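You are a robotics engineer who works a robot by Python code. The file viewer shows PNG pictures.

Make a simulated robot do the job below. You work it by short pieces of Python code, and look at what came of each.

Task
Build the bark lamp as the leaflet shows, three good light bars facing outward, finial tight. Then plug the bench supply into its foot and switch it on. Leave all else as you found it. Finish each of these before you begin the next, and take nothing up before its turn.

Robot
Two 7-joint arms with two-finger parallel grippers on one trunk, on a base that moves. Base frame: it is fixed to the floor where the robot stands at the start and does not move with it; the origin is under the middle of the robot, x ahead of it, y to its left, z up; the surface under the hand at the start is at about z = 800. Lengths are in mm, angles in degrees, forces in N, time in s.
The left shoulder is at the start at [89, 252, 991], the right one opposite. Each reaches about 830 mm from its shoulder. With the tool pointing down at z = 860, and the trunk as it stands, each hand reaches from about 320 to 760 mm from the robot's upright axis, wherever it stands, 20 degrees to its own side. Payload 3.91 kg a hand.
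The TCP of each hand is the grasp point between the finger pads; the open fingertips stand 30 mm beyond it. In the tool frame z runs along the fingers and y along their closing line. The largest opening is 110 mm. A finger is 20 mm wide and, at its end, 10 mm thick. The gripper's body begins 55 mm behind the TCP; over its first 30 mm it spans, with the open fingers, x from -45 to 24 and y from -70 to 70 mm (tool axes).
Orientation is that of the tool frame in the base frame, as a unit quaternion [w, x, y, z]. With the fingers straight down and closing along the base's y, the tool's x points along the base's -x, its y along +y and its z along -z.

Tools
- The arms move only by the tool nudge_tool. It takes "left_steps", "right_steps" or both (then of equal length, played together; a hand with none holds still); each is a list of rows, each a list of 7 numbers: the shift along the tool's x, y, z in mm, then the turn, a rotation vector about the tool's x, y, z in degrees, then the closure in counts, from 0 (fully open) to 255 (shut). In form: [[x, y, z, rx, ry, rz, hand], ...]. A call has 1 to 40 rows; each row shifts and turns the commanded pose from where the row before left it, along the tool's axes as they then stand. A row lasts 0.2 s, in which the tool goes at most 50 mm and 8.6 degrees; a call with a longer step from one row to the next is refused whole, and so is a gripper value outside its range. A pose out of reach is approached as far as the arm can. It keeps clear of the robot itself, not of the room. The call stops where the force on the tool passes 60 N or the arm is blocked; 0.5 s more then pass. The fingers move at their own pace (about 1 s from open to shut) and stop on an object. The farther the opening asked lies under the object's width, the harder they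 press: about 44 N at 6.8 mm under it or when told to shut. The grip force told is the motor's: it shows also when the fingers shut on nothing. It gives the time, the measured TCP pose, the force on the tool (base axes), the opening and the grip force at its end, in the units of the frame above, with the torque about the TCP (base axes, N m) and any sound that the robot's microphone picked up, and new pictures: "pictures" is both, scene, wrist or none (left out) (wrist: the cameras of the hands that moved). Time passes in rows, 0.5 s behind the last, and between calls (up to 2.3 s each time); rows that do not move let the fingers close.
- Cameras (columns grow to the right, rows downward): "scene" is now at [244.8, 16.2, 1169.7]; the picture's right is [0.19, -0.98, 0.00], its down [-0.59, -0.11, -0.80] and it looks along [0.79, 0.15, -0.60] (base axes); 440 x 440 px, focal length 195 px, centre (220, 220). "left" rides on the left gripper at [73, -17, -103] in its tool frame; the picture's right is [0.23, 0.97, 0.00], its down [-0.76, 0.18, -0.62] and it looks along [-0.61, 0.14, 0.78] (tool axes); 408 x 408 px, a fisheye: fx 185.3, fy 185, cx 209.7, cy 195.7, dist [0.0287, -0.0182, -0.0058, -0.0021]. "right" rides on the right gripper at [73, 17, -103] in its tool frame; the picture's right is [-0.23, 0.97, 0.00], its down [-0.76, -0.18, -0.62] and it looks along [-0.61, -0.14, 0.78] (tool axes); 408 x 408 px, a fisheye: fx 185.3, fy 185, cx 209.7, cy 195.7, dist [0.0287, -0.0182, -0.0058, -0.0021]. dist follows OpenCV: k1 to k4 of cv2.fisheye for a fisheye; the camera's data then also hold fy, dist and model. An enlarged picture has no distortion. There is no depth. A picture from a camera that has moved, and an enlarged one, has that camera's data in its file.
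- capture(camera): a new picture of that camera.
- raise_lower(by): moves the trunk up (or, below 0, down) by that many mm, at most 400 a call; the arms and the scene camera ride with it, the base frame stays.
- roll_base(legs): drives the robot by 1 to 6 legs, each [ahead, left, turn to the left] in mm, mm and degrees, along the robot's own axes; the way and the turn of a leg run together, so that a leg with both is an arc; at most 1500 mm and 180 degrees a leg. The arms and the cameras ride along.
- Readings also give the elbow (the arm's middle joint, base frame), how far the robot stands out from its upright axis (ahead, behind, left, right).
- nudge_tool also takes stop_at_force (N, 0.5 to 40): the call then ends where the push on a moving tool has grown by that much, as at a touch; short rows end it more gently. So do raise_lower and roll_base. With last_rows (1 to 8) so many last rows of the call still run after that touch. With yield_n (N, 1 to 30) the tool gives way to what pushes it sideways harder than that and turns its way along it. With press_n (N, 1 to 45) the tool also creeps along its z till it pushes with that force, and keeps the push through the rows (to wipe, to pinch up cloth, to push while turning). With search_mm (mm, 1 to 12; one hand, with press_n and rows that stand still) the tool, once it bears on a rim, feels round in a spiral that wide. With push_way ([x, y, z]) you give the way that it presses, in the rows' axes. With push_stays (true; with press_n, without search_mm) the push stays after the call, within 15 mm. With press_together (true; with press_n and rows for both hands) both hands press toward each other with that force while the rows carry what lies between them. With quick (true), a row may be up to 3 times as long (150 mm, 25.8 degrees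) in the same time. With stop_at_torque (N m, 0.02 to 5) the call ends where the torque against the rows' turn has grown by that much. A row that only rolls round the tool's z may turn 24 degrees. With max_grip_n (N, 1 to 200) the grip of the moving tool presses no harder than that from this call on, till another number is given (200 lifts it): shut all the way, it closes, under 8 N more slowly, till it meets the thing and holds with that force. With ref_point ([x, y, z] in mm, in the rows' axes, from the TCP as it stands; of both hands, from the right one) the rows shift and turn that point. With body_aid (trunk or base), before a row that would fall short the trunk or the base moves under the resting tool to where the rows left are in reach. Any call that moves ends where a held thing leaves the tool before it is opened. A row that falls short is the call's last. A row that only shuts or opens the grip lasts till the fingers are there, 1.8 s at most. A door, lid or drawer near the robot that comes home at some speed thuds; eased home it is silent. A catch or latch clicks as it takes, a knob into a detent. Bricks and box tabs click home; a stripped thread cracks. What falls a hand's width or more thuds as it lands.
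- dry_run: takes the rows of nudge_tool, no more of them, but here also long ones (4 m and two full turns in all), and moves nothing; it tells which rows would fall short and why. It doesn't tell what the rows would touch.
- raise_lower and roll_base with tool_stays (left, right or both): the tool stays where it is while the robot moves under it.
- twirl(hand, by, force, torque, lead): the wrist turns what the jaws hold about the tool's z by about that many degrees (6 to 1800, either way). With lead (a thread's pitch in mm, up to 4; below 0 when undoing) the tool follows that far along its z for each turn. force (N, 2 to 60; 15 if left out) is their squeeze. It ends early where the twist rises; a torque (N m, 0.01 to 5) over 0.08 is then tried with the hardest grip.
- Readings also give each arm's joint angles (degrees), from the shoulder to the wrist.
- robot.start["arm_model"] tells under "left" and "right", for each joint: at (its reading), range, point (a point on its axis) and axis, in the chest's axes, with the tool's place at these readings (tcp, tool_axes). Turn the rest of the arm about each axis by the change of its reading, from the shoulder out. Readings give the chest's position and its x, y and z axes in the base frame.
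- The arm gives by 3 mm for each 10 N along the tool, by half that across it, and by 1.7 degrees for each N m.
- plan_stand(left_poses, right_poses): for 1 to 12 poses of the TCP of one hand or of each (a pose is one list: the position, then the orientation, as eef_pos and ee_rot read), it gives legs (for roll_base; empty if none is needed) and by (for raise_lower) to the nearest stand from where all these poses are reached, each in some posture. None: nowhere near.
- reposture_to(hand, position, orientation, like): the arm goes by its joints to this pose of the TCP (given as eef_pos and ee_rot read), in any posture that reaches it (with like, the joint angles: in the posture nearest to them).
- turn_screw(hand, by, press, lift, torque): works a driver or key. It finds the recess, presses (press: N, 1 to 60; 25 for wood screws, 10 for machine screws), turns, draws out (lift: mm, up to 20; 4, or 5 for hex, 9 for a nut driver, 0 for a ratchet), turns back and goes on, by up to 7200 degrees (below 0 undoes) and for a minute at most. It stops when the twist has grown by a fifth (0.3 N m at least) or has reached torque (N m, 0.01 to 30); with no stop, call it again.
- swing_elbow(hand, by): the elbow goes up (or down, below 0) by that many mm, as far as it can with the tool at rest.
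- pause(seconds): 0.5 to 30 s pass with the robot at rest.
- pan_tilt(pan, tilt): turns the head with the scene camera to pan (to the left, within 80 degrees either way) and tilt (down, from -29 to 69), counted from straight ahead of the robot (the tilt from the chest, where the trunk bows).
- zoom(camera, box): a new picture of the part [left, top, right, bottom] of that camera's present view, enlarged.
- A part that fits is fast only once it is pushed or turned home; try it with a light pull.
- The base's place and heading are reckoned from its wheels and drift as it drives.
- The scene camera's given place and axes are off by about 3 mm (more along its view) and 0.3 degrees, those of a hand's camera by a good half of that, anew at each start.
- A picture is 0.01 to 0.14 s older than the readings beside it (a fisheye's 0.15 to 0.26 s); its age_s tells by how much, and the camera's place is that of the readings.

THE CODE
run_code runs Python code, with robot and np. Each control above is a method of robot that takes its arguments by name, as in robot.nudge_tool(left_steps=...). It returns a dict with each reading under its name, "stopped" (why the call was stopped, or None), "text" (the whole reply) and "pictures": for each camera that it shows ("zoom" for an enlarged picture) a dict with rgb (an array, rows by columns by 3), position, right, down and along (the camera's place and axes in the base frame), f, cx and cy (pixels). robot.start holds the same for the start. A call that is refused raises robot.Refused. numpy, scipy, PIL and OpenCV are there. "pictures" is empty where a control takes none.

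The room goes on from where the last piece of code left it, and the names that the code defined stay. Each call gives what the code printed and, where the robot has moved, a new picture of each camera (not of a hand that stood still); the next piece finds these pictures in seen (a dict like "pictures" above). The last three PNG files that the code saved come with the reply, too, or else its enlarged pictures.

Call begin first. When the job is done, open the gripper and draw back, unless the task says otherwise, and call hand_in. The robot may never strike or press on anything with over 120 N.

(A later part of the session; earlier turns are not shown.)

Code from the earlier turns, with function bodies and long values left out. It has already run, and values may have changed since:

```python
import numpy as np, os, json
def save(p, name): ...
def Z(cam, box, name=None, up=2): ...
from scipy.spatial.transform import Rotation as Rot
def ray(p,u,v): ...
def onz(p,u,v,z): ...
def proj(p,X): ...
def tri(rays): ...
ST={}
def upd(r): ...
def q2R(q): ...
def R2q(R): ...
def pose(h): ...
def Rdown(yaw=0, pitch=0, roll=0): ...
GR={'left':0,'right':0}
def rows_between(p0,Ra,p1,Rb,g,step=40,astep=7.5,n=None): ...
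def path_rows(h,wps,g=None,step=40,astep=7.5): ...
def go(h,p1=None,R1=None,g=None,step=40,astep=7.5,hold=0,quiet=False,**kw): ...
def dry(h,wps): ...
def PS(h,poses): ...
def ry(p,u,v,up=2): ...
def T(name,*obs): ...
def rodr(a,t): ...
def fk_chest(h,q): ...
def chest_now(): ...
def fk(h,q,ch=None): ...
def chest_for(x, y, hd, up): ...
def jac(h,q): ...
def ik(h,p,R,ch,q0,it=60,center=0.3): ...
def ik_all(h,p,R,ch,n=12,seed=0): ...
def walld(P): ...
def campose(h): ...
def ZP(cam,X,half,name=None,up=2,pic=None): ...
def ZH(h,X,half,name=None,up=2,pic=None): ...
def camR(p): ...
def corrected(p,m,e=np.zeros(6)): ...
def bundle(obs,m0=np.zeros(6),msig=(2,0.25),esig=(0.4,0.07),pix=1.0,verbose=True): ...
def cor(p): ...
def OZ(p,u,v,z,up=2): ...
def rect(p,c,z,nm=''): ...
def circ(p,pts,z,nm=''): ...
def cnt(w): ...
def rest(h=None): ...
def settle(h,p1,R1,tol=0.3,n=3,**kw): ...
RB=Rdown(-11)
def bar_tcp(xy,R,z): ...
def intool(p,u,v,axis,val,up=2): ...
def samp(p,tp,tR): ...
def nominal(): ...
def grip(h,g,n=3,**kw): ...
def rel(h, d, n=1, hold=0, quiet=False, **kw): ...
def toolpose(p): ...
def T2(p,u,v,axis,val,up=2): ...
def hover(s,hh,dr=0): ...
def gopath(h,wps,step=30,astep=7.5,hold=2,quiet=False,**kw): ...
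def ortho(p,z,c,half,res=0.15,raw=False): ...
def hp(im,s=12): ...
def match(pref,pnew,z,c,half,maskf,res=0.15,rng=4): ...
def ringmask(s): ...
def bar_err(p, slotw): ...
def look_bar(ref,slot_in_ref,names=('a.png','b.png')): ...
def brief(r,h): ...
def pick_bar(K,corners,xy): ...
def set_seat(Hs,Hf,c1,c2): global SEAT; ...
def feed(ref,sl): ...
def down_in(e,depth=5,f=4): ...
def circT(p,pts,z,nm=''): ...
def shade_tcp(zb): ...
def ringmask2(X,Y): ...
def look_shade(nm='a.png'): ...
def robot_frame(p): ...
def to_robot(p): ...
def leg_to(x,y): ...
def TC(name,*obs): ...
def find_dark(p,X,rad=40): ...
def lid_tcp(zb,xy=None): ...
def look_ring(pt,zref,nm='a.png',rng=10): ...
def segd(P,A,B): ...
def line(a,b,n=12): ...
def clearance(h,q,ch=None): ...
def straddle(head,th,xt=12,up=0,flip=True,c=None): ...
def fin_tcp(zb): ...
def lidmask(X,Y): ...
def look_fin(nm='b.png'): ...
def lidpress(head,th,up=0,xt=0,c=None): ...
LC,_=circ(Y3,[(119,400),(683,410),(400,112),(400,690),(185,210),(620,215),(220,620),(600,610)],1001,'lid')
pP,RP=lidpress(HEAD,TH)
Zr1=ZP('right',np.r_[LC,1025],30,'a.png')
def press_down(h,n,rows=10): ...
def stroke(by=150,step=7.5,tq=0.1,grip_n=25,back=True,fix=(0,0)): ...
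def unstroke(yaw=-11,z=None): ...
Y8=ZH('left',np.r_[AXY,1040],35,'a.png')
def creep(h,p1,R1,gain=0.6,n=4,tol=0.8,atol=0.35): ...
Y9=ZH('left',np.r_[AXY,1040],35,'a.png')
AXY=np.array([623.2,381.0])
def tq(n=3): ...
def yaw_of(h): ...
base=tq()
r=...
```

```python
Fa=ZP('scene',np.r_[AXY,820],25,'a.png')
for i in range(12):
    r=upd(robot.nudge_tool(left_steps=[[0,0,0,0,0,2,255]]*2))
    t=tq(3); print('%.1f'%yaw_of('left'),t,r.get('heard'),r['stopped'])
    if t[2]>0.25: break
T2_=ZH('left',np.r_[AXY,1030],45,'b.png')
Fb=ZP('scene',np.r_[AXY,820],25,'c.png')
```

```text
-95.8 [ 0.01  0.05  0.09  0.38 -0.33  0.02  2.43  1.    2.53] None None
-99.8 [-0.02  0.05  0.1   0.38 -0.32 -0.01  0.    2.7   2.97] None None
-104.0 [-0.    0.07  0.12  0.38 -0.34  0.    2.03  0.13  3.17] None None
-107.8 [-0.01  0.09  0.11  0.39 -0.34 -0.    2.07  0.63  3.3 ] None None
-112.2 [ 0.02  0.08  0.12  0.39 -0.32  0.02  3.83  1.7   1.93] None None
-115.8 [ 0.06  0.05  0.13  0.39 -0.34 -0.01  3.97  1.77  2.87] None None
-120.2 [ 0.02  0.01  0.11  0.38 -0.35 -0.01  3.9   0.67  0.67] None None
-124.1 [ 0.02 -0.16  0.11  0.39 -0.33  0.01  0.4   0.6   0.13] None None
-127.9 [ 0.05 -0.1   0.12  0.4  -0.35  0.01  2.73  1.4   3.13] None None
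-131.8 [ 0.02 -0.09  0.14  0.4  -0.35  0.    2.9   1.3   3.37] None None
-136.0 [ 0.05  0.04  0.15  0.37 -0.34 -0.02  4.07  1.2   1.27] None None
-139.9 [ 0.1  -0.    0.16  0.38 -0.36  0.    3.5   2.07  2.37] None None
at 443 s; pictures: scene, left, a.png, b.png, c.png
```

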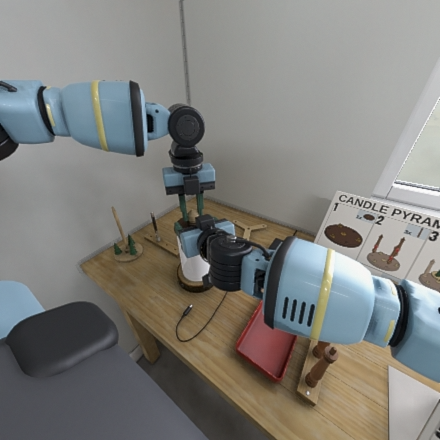

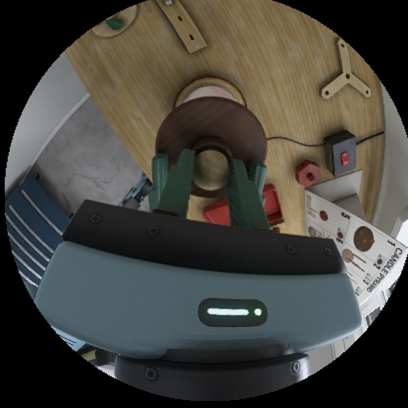

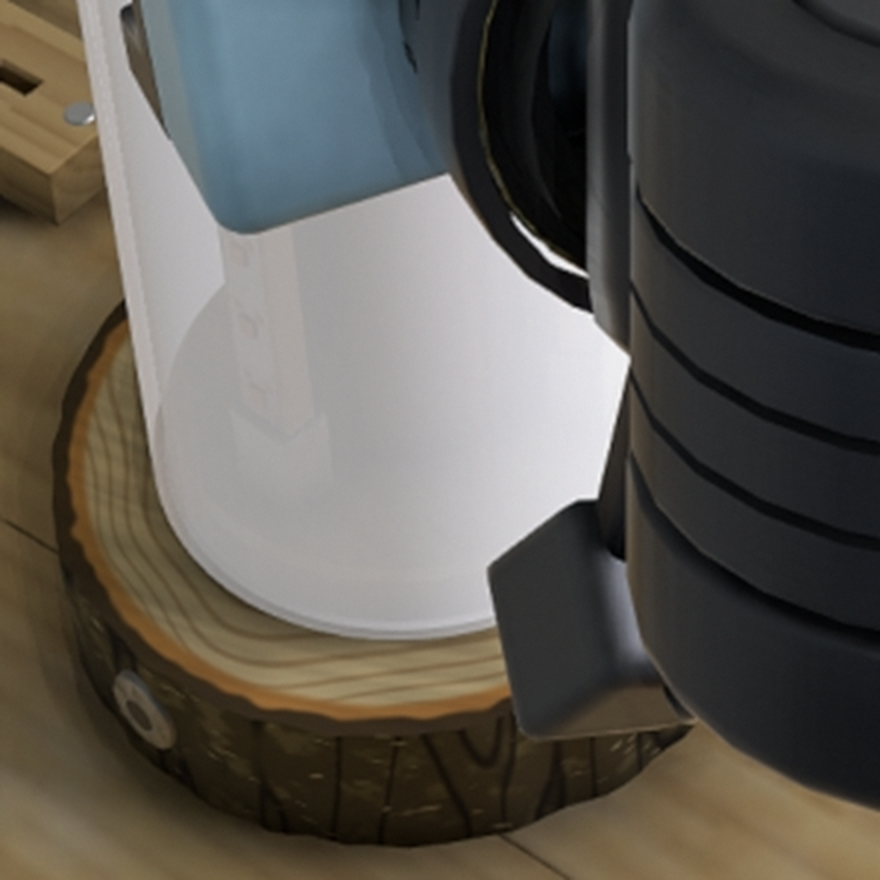

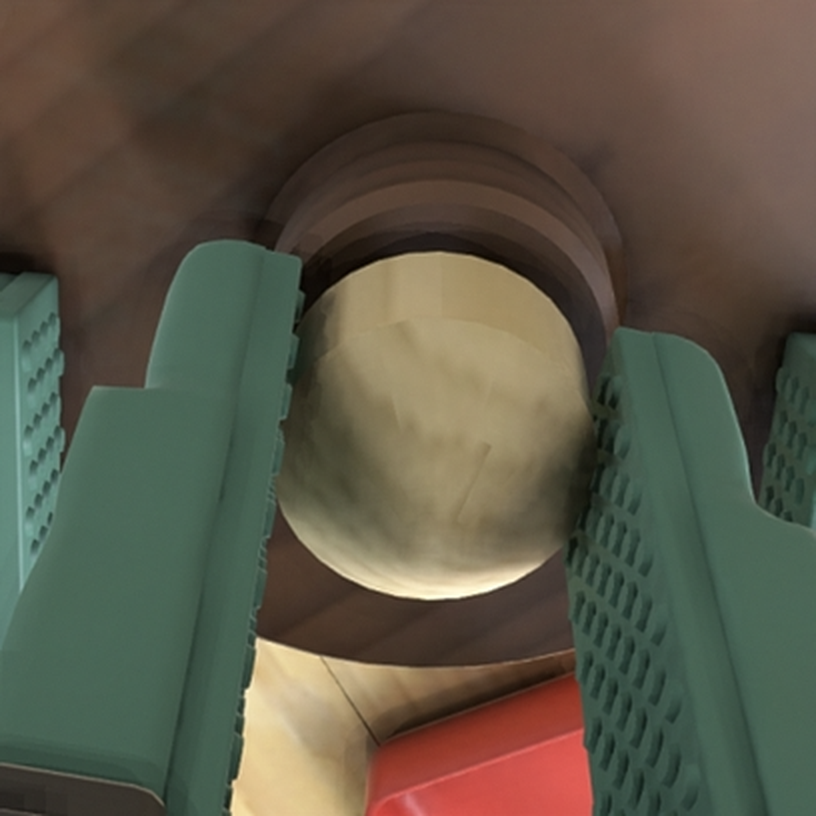

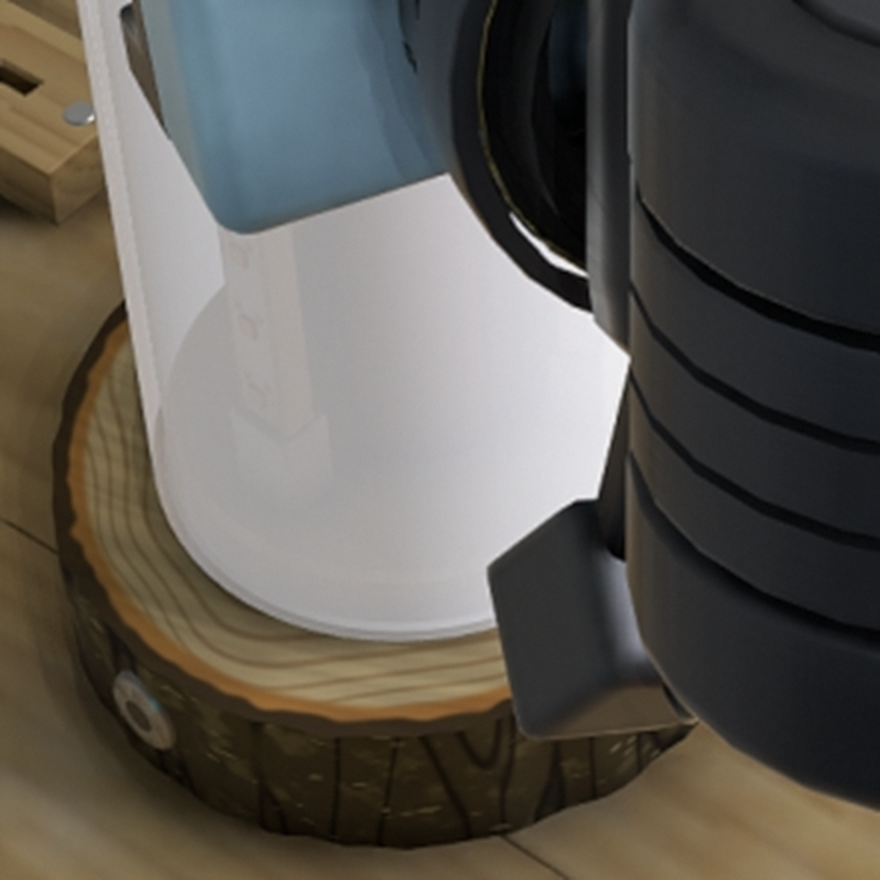

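```python
r=grip('left',cnt(42),n=3); GR['left']=cnt(42)
p,R=pose('left')
r=upd(robot.nudge_tool(left_steps=[[0,0,0,0,0,-10,GR['left']]]*10+[[0,0,0,0,0,0,GR['left']]]*2)); brief(r,'left')
AXY=np.array([623.4,381.6])
creep('left',np.r_[AXY,1053.8],Rdown(-40))
r=upd(robot.nudge_tool(left_steps=[[0,0,0,0,0,0,255]]*5)); GR['left']=255; brief(r,'left')
T3=ZH('left',np.r_[AXY,1030],45,'a.png')
for i in range(22):
    r=upd(robot.nudge_tool(left_steps=[[0,0,0,0,0,2,255]]*2))
    t=tq(3); print('%.1f'%yaw_of('left'),t,r.get('heard'),r['stopped'])
    if t[2]>0.255 or r.get('heard'): break
T4=ZH('left',np.r_[AXY,1030],45,'b.png')
Fb=ZP('scene',np.r_[AXY,820],25,'c.png')
```

```text
left t 444.8 pos [ 623.4  380.6 1053.5] z [0.006, 0.002, -1.0] yaw -139.9 F [-0.4, -1.0, 1.1] T [0.0, -0.01, 0.02] w 42.2 g 0.0 elb [392.2, 583.8, 1271.3] | stopped: None
   > left_mean force: [0.41, 0.13, 0.25]
   > right_mean force: [0.01, 0.36, 19.21]
   > right_still pressing with: 20
left t 447.3 pos [ 624.1  381.9 1052.7] z [-0.003, -0.003, -1.0] yaw -40.0 F [0.6, -0.3, 0.4] T [0.03, 0.0, 0.0] w 42.2 g 0.0 elb [383.9, 557.6, 1310.1] | stopped: None
   > left_mean force: [0.02, -0.41, -0.6]
   > right_mean force: [-0.09, 0.06, 19.15]
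   > right_still pressing with: 20
creep 3 [ 0.4  1.1 -2.4] [-0.24  0.33 -0.23]
left t 451.7 pos [ 623.5  381.2 1054.6] z [-0.004, 0.006, -1.0] yaw -39.6 F [-2.3, -1.9, 0.2] T [0.09, -0.09, 0.01] w 27.2 g 43.6 elb [382.1, 557.1, 1310.6] | stopped: None
   > left_mean force: [-1.46, -1.13, 0.0]
   > right_mean force: [0.25, -0.07, 18.96]
   > right_still pressing with: 20
-43.5 [-0.06  0.02  0.16  0.36 -0.31 -0.03 -2.93 -1.33  0.3 ] None None
-47.4 [-0.02  0.04  0.12  0.39 -0.32 -0.02 -4.47  1.7   0.33] None None
-51.7 [ 0.01 -0.01  0.17  0.39 -0.33 -0.01 -4.87 -2.27  0.23] None None
-55.5 [ 0.   -0.03  0.13  0.38 -0.33  0.   -2.6  -2.37 -0.13] None None
-59.5 [-0.04  0.01  0.14  0.36 -0.33 -0.01 -1.73 -1.27  0.23] None None
-63.5 [-0.06 -0.01  0.2   0.38 -0.31 -0.01 -2.43 -1.13 -0.57] None None
-67.3 [ 0.02 -0.06  0.19  0.37 -0.35 -0.01 -3.13 -1.27 -0.03] None None
-71.8 [-0.01  0.02  0.19  0.37 -0.33 -0.02 -2.33 -1.57 -0.1 ] None None
-75.5 [-0.04  0.03  0.18  0.37 -0.32 -0.02 -2.53 -1.7  -0.1 ] None None
-79.3 [-0.03  0.    0.2   0.38 -0.32 -0.05 -3.6   1.17  0.53] None None
-83.5 [-0.04  0.04  0.17  0.39 -0.32 -0.03 -5.77  0.03  0.23] None None
-87.5 [-0.01  0.06  0.23  0.38 -0.34 -0.02 -2.8  -1.7   0.47] None None
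-91.8 [-0.04  0.04  0.17  0.38 -0.32 -0.01 -0.87 -4.1   0.6 ] None None
-95.5 [-0.03  0.03  0.22  0.39 -0.32  0.   -2.27 -1.43 -0.1 ] None None
-99.7 [-0.04 -0.01  0.22  0.38 -0.34 -0.02 -4.23  0.13  0.83] None None
-103.6 [-0.04  0.02  0.21  0.4  -0.34 -0.01 -5.03  0.33  0.77] None None
-107.6 [-0.03  0.03  0.21  0.4  -0.32  0.01 -2.53 -1.2  -0.53] None None
-111.6 [-0.05 -0.04  0.22  0.38 -0.33 -0.   -4.17  1.07 -0.03] None None
-115.6 [-0.01 -0.    0.25  0.38 -0.31 -0.03 -2.6  -0.83 -0.03] None None
-119.7 [-0.    0.07  0.25  0.4  -0.34 -0.04 -2.63 -1.    1.07] None None
-123.5 [-0.05 -0.04  0.25  0.38 -0.33  0.   -1.43  2.7  -0.67] None None
-127.4 [-0.05 -0.02  0.21  0.38 -0.32 -0.01 -1.    2.83  0.33] None None
at 500 s; pictures: scene, left, a.png, b.png, c.png
```

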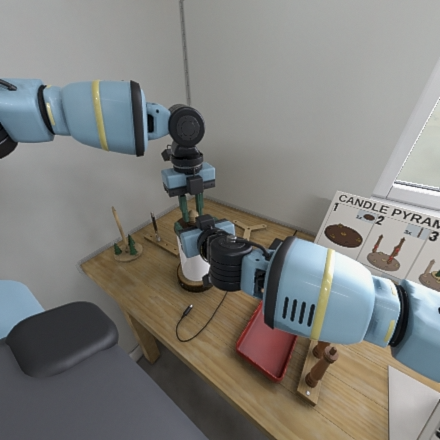

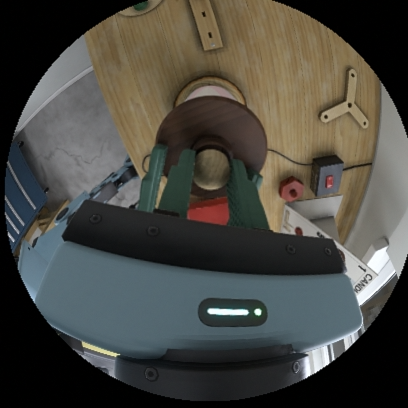

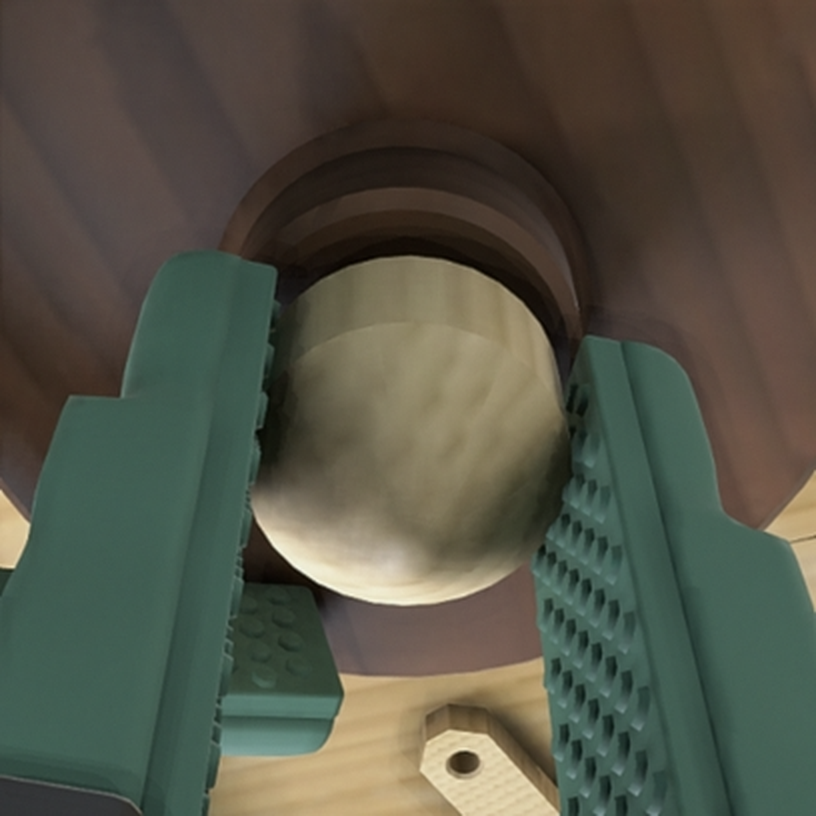

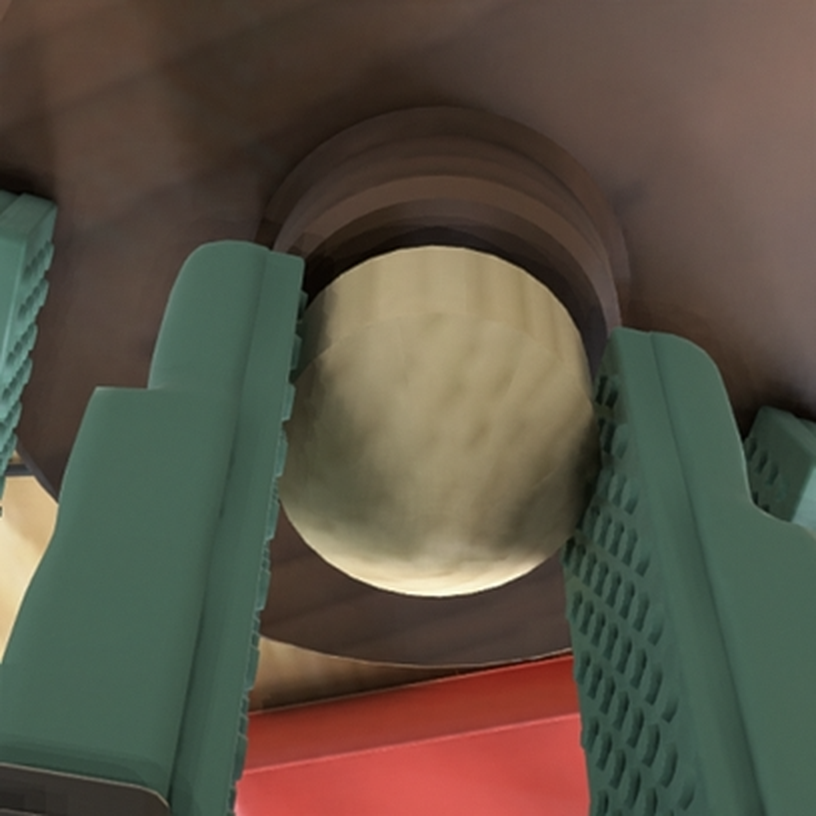

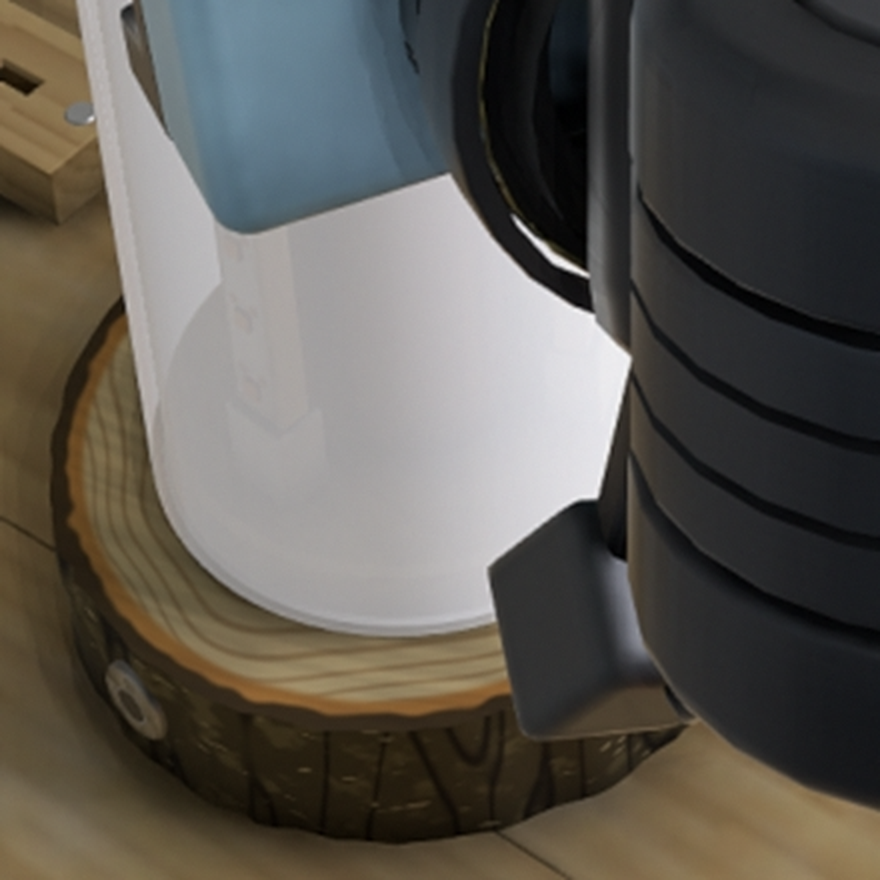

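```python
r=grip('left',cnt(44),n=3)
r=rel('left',[0,0,65],n=4,quiet=True)
Zr6=ZP('right',np.r_[LC,1030],50,'a.png')
r=rel('right',[0,0,12],n=4,hold=0)
r=gopath('right',[(pP+[0,0,22],RP),(pP-RP.apply([0,0,50])+[0,0,20],RP)],step=10,hold=3); print(ST['right_joint angles'],clearance('right',ST['right_joint angles']))
Zr7=ZP('right',np.r_[LC,1020],20,'b.png'); print(Zr7['position'],Zr1['position'],Zr7['f'],Zr1['f'])
```

```text
left t 500.6 pos [ 623.7  381.  1052.7] z [-0.005, -0.003, -1.0] yaw -127.9 F [-0.2, 0.4, -0.6] T [0.0, 0.01, -0.03] w 44.1 g 0.1 elb [393.6, 584.8, 1272.5] | stopped: None
   > left_mean force: [-0.16, 0.81, -0.31]
   > right_mean force: [-0.26, -0.08, 19.15]
   > right_still pressing with: 20
right t 502.9 pos [ 604.6  361.7 1020.5] z [0.645, 0.714, -0.272] yaw 47.8 F [0.0, -0.5, -0.6] T [0.02, 0.01, 0.02] w 76.2 g 0.0 elb [419.2, -75.6, 1114.1] | stopped: None
right t 505.2 pos [ 574.9  322.9 1058.8] z [0.636, 0.721, -0.276] yaw 48.6 F [-0.9, -0.3, -0.5] T [-0.03, 0.0, 0.0] w 76.2 g 0.1 elb [420.4, -117.9, 1141.7] | stopped: None
   > left_mean force: [-0.36, 0.32, -0.01]
   > right_mean force: [-0.1, -0.32, 0.34]
[122.8, -6.3, -95.3, 94.9, 21.1, -41.8, 81.2] {'posts': 99, 'leaf': 52, 'leaf2': 276, 'spindle': 313, 'bar': 281}
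[ 482.7  246.3 1017.8] [ 479.1  246.2 1018.4] 1522.0 1091.1
at 505 s; pictures: scene, right, left, a.png, b.png
```

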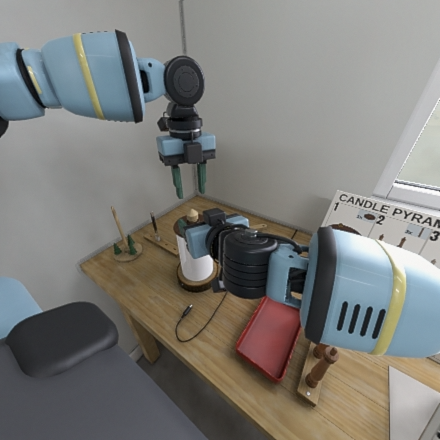

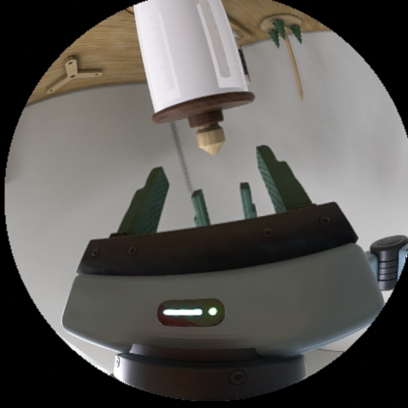

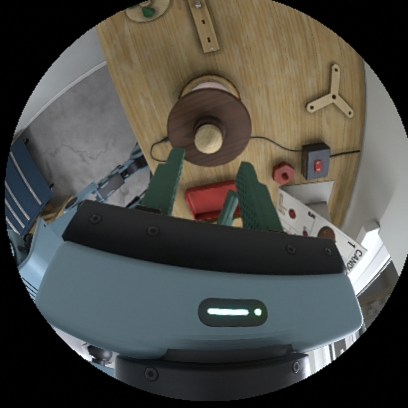

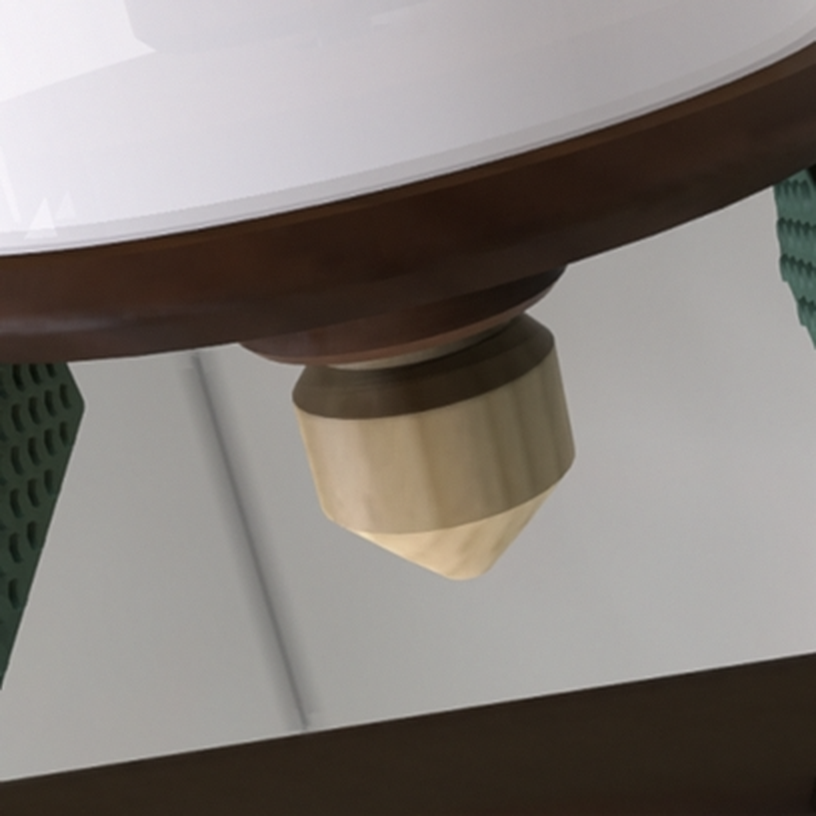

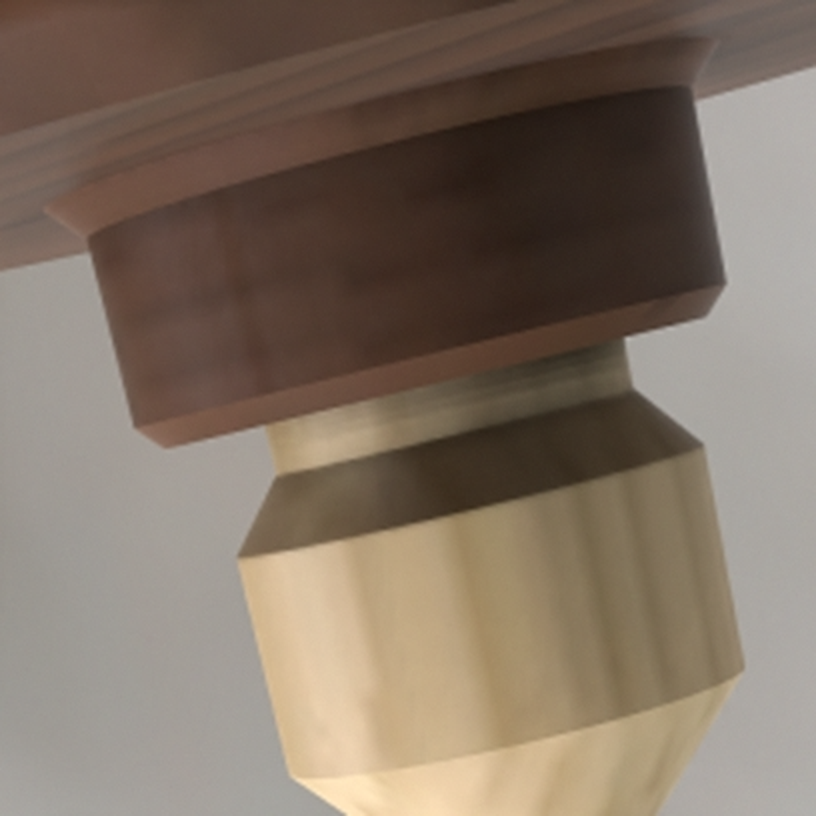

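```python
dry('right',[([565,290,1090],RP),([590,215,1120],RP)])
r=gopath('right',[([565,290,1090],RP),([590,215,1120],RP)],step=20,hold=1); print(ST['right_joint angles'],clearance('right',ST['right_joint angles']))
RPL=Rdown(-8,22)
dry('left',[([560,410,1110],Rdown(-60)),([510,400,1080],RB),([490,385,960],RPL),([495,345,835],RPL),([535,402,840],Rdown(-17,22))])
for nm,p,R in [('pick',[495,345,830],Rdown(0,22)),('plug',[540,402,838],Rdown(-17,22))]:
    s=ik('left',p,R,chest_now(),[-5,100,47,125,104,-80,42]); print(nm,s[0].round(0),'err %.1f mg %.0f'%s[1:3],s[3].round(0),'wall %.0f'%walld(s[3]),clearance('left',s[0]))
r=gopath('left',[([560,410,1115],Rdown(-60)),([515,400,1090],RB)],step=25,hold=3); print(ST['left_joint angles'])
G2=ZH('left',[520,370,805],45,'a.png')
```

```text
every row is in reach
right t 507.4 pos [ 589.6  215.1 1120.2] z [0.641, 0.716, -0.276] yaw 48.1 F [-0.3, 0.2, -0.1] T [0.02, 0.02, 0.01] w 76.2 g 0.0 elb [400.0, -223.0, 1194.9] | stopped: None
[131.0, 11.7, -94.6, 106.3, 31.7, -35.7, 76.6] {'posts': 106, 'leaf': 92, 'leaf2': 245, 'spindle': 433, 'bar': 396}
left hand would fall short: row 5, 6 (row 5: joint 4 at its end (1 is at the shoulder); short by 24.0 mm and 4.0 degrees; another posture of the arm reaches the last pose; with body_aid the robot looks for a place from which the rows are in reach)
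pick [-38. 123.  34. 142.  43. -63. 108.] err 0.0 mg 2 [ 421.  601. 1178.] wall 190 {'posts': 229, 'leaf': 355, 'leaf2': 308, 'spindle': 187, 'bar': 268}
plug [-23. 109.  22. 133.  54. -48.  66.] err 0.0 mg 11 [ 351.  657. 1174.] wall 149 {'posts': 298, 'leaf': 426, 'leaf2': 336, 'spindle': 182, 'bar': 181}
left t 512.1 pos [ 515.6  398.8 1091.3] z [0.002, 0.004, -1.0] yaw -10.9 F [-0.7, 0.0, 0.4] T [-0.01, -0.02, 0.01] w 44.1 g 0.0 elb [296.4, 611.8, 1319.6] | stopped: None
   > left_mean force: [-0.11, 0.05, 0.06]
   > right_mean force: [-0.16, -0.11, 0.15]
[19.0, 128.2, 22.1, 120.5, 127.1, -79.0, 37.5]
at 512 s; pictures: scene, right, left, a.png
```

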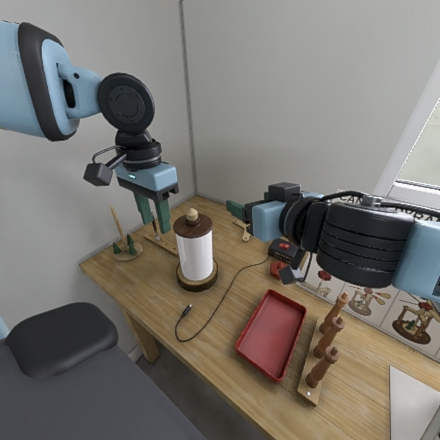

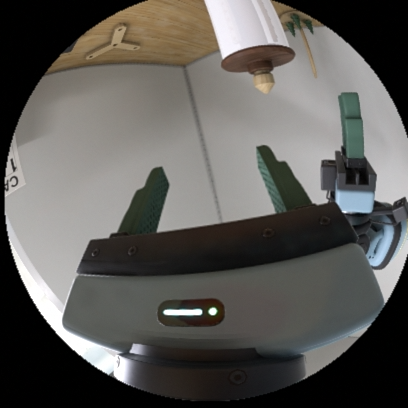

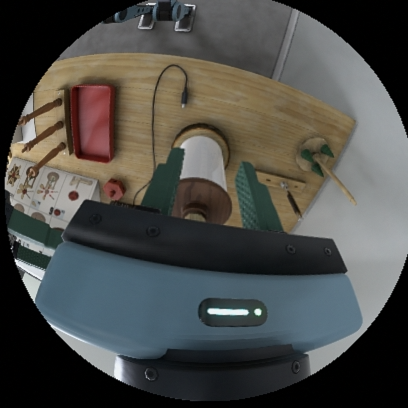

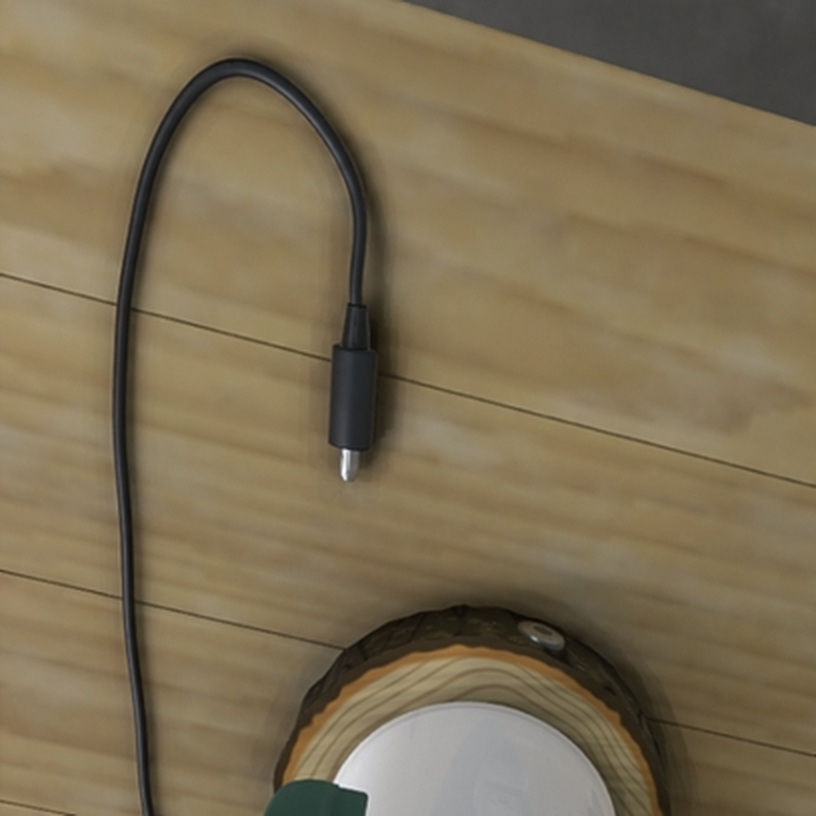

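```python
for stand in [(0,148,-11,130),(0,170,-11,130),(0,148,-11,60)]:
    ch=chest_for(*stand); print(stand)
    for nm,p,R in [('pick',[492,345,833],Rdown(0,15)),('plug',[540,406,843],Rdown(-17,15))]:
        s=ik('left',p,R,ch,[-20,115,35,120,90,-60,50]); print('  ',nm,s[0].round(0),'err %.1f mg %.0f'%s[1:3],s[3].round(0),'wall %.0f'%walld(s[3]),clearance('left',s[0],ch))
    for head in (55,65):
        p,R=lidpress(head,72,xt=10); s=ik('right',p,R,ch,[120,-10,-98,70,25,-30,70],center=0.02); print('   R',head,s[0].round(0),'err %.1f mg %.0f'%s[1:3],s[3].round(0),clearance('right',s[0],ch))
r=upd(robot.roll_base(legs=[[-70,10,0]])); brief(r,'left'); print(ST['robot x, y, heading'])
r=upd(robot.pan_tilt(pan=32,tilt=40))
```

```text
(0, 148, -11, 130)
   pick [-38. 126.  41. 126.  66. -57.  89.] err 0.0 mg 18 [ 365.  595. 1179.] wall 207 {'posts': 229, 'leaf': 356, 'leaf2': 305, 'spindle': 227, 'bar': 264}
   plug [-30. 119.  35. 116.  78. -49.  49.] err 0.0 mg 28 [ 329.  630. 1183.] wall 180 {'posts': 300, 'leaf': 428, 'leaf2': 335, 'spindle': 178, 'bar': 174}
   R 55 [ 125.  -15. -105.   64.   44.  -12.   61.] err 0.0 mg 8 [ 349.  -61. 1139.] {'posts': 94, 'leaf': 126, 'leaf2': 254, 'spindle': 281, 'bar': 236}
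   R 65 [ 133.  -19. -122.   56.   48.   11.   72.] err 0.0 mg 4 [ 339.  -38. 1176.] {'posts': 105, 'leaf': 148, 'leaf2': 235, 'spindle': 283, 'bar': 237}
(0, 170, -11, 130)
   pick [-40. 130.  45. 126.  67. -58.  92.] err 0.0 mg 17 [ 379.  601. 1177.] wall 199 {'posts': 229, 'leaf': 356, 'leaf2': 305, 'spindle': 217, 'bar': 264}
   plug [-33. 121.  38. 117.  77. -49.  53.] err 0.0 mg 26 [ 343.  640. 1183.] wall 168 {'posts': 300, 'leaf': 428, 'leaf2': 335, 'spindle': 178, 'bar': 174}
   R 55 [ 124.  -11. -104.   68.   42.  -13.   62.] err 0.0 mg 12 [ 352.  -62. 1139.] {'posts': 93, 'leaf': 123, 'leaf2': 254, 'spindle': 281, 'bar': 236}
   R 65 [ 133.  -15. -121.   61.   48.   10.   70.] err 0.0 mg 8 [ 344.  -41. 1179.] {'posts': 106, 'leaf': 146, 'leaf2': 235, 'spindle': 283, 'bar': 237}
(0, 148, -11, 60)
   pick [-25. 122.  45. 131.  76. -65.  83.] err 0.0 mg 13 [ 349.  615. 1134.] wall 192 {'posts': 229, 'leaf': 356, 'leaf2': 305, 'spindle': 216, 'bar': 264}
   plug [-17. 114.  38. 121.  85. -59.  45.] err 0.0 mg 23 [ 310.  648. 1127.] wall 167 {'posts': 300, 'leaf': 428, 'leaf2': 335, 'spindle': 178, 'bar': 174}
   R 55 [ 137.  -14. -103.   67.   59.  -14.   54.] err 0.0 mg 9 [ 353.  -66. 1121.] {'posts': 85, 'leaf': 112, 'leaf2': 254, 'spindle': 281, 'bar': 236}
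   R 65 [ 150.  -20. -127.   60.   58.   14.   76.] err 0.0 mg 3 [ 330.  -32. 1171.] {'posts': 104, 'leaf': 153, 'leaf2': 235, 'spindle': 283, 'bar': 237}
left t 513.5 pos [ 448.4  422.7 1090.8] z [0.002, 0.004, -1.0] yaw -10.9 F [0.3, -0.5, -0.1] T [-0.02, -0.03, 0.01] w 44.1 g 0.0 elb [228.8, 631.4, 1324.5] | stopped: None
[6.6, 157.4, -11.0]
at 515 s; pictures: scene, right, left
```

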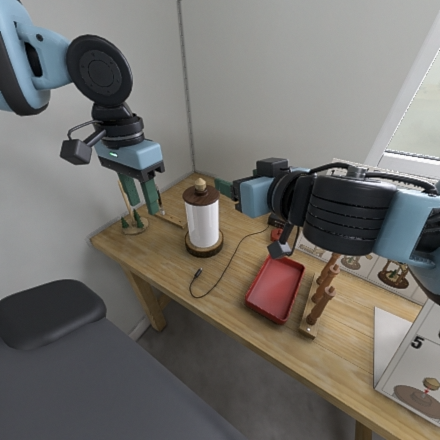

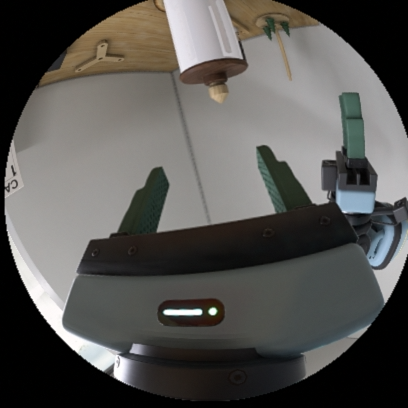

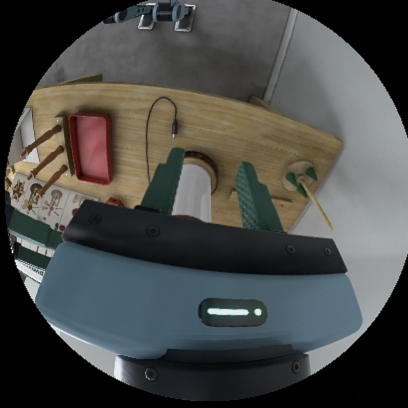

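```python
RS=Rdown(-17,15)
wps=[([480,420,980],RS),([490,425,880],RS)]
dry('left',wps+[([480,345,880],Rdown(0,15)),([492,345,833],Rdown(0,15)),([520,410,843],RS),([545,404,843],RS)])
r=gopath('left',wps,step=25,hold=3); print(ST['left_joint angles'])
SOC=np.array([560,400,815.])
G3=ZH('left',SOC,22,'a.png')
G3w=ZH('left',[560,390,815],70,'b.png')
G3s=ZP('scene',[535,380,810],25,'c.png')
```

```text
every row is in reach
left t 517.2 pos [490.3 423.9 881. ] z [0.243, -0.079, -0.967] yaw -17.3 F [0.1, -0.4, 0.0] T [0.06, 0.0, 0.01] w 44.1 g 0.1 elb [300.7, 642.5, 1248.2] | stopped: None
   > left_mean force: [0.41, 0.35, -0.27]
   > right_mean force: [-0.18, -0.21, 0.16]
[-7.4, 122.3, 13.0, 128.7, 80.5, -43.5, 54.5]
at 517 s; pictures: scene, left, a.png, b.png, c.png
```

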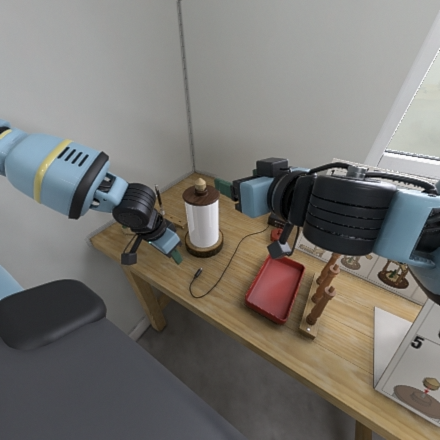

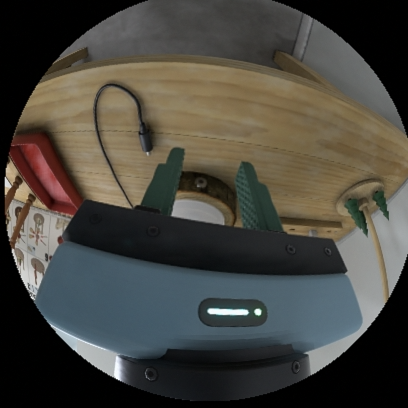

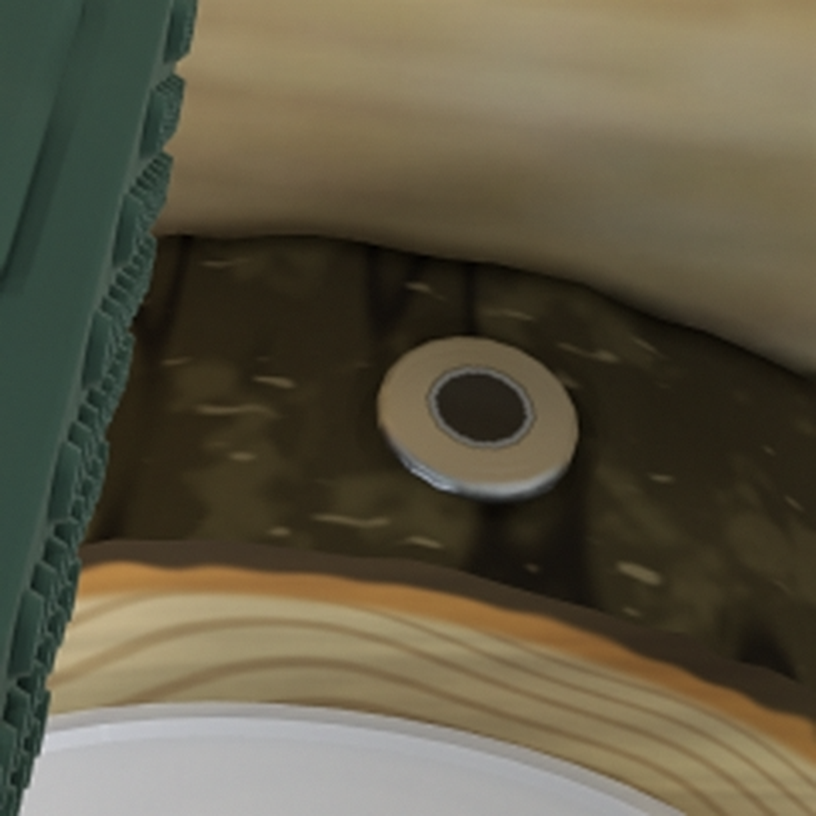

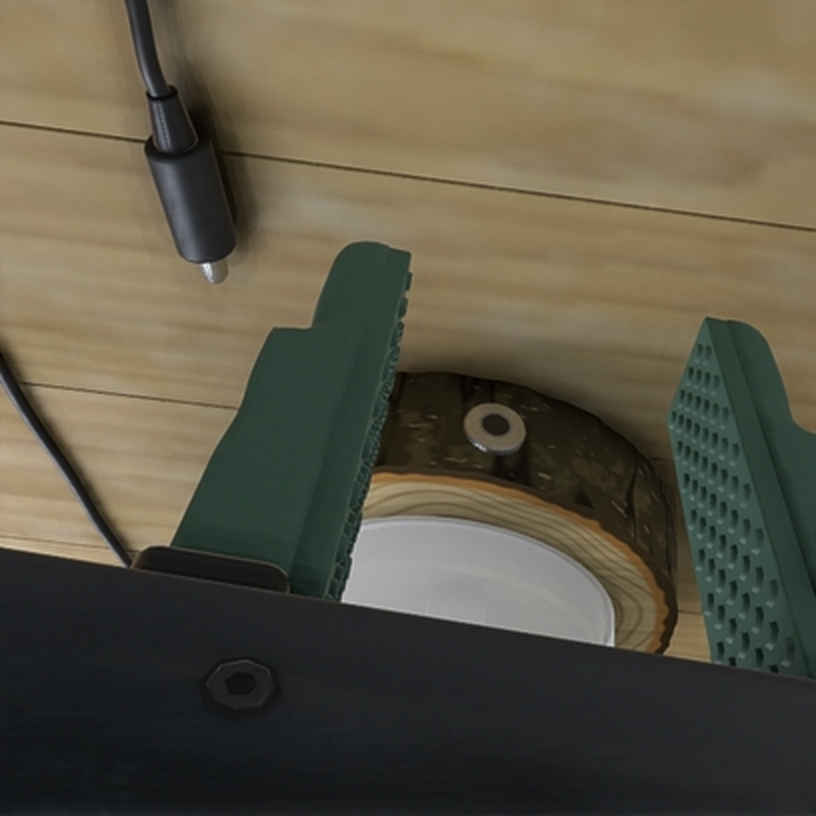

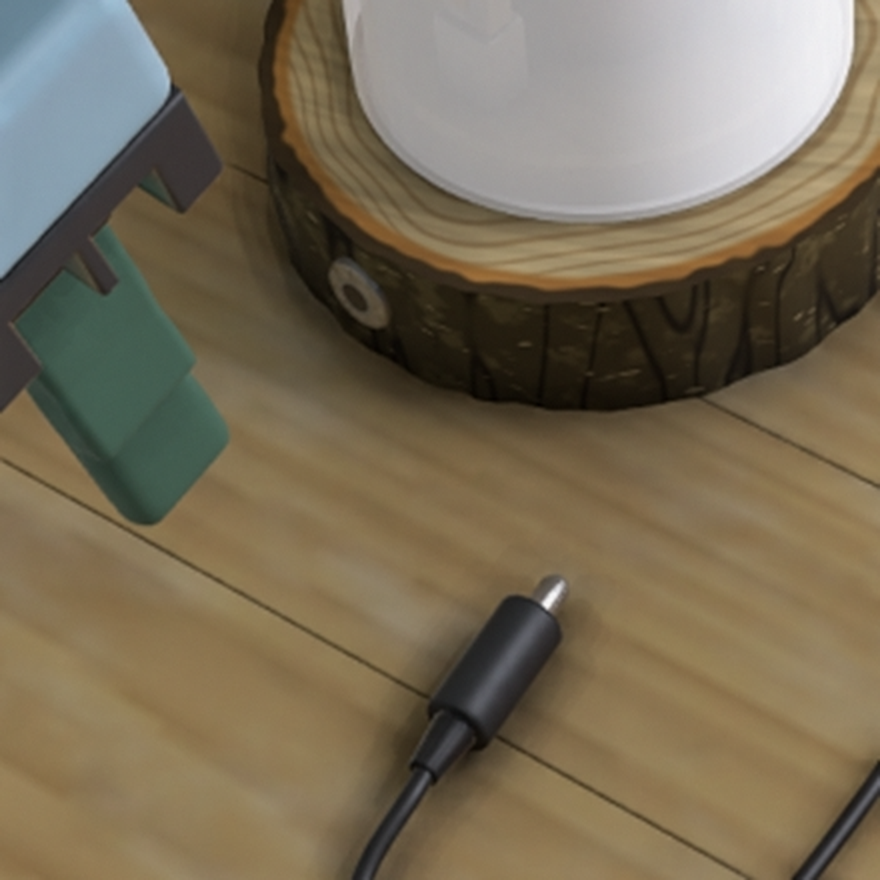

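```python
RK=Rdown(0,15)
r=go('left',[485,345,880],RK,step=20,g=cnt(36),hold=3); print(ST['left_joint angles'])
G4=ZH('left',SOC,22,'a.png')
G5=ZH('left',[503,344,806],32,'b.png')
r=go('left',[500,365,985],Rdown(0,0),step=25,hold=3); print(ST['left_joint angles'])
G6=ZH('left',[540,375,812],38,'c.png')
```

```text
left t 518.7 pos [485.6 347.3 877.6] z [0.262, 0.007, -0.965] yaw 0.4 F [0.5, -0.5, -0.2] T [0.0, -0.01, 0.01] w 35.2 g 0.1 elb [361.6, 578.2, 1252.5] | stopped: None
   > left_mean force: [-0.37, -0.23, -0.17]
   > right_mean force: [-0.15, 0.23, 0.12]
[-21.5, 134.9, 30.3, 130.2, 75.2, -50.7, 92.3]
left t 520.4 pos [498.5 364.9 987. ] z [-0.004, -0.004, -1.0] yaw -0.1 F [1.0, -0.6, -0.7] T [0.01, 0.0, 0.02] w 35.2 g 0.1 elb [323.9, 598.7, 1282.7] | stopped: None
   > left_mean force: [0.04, 0.4, -0.05]
   > right_mean force: [-0.12, -0.08, 0.23]
[-10.0, 131.2, 36.1, 116.9, 114.9, -67.8, 58.4]
at 520 s; pictures: scene, left, a.png, b.png, c.png
```

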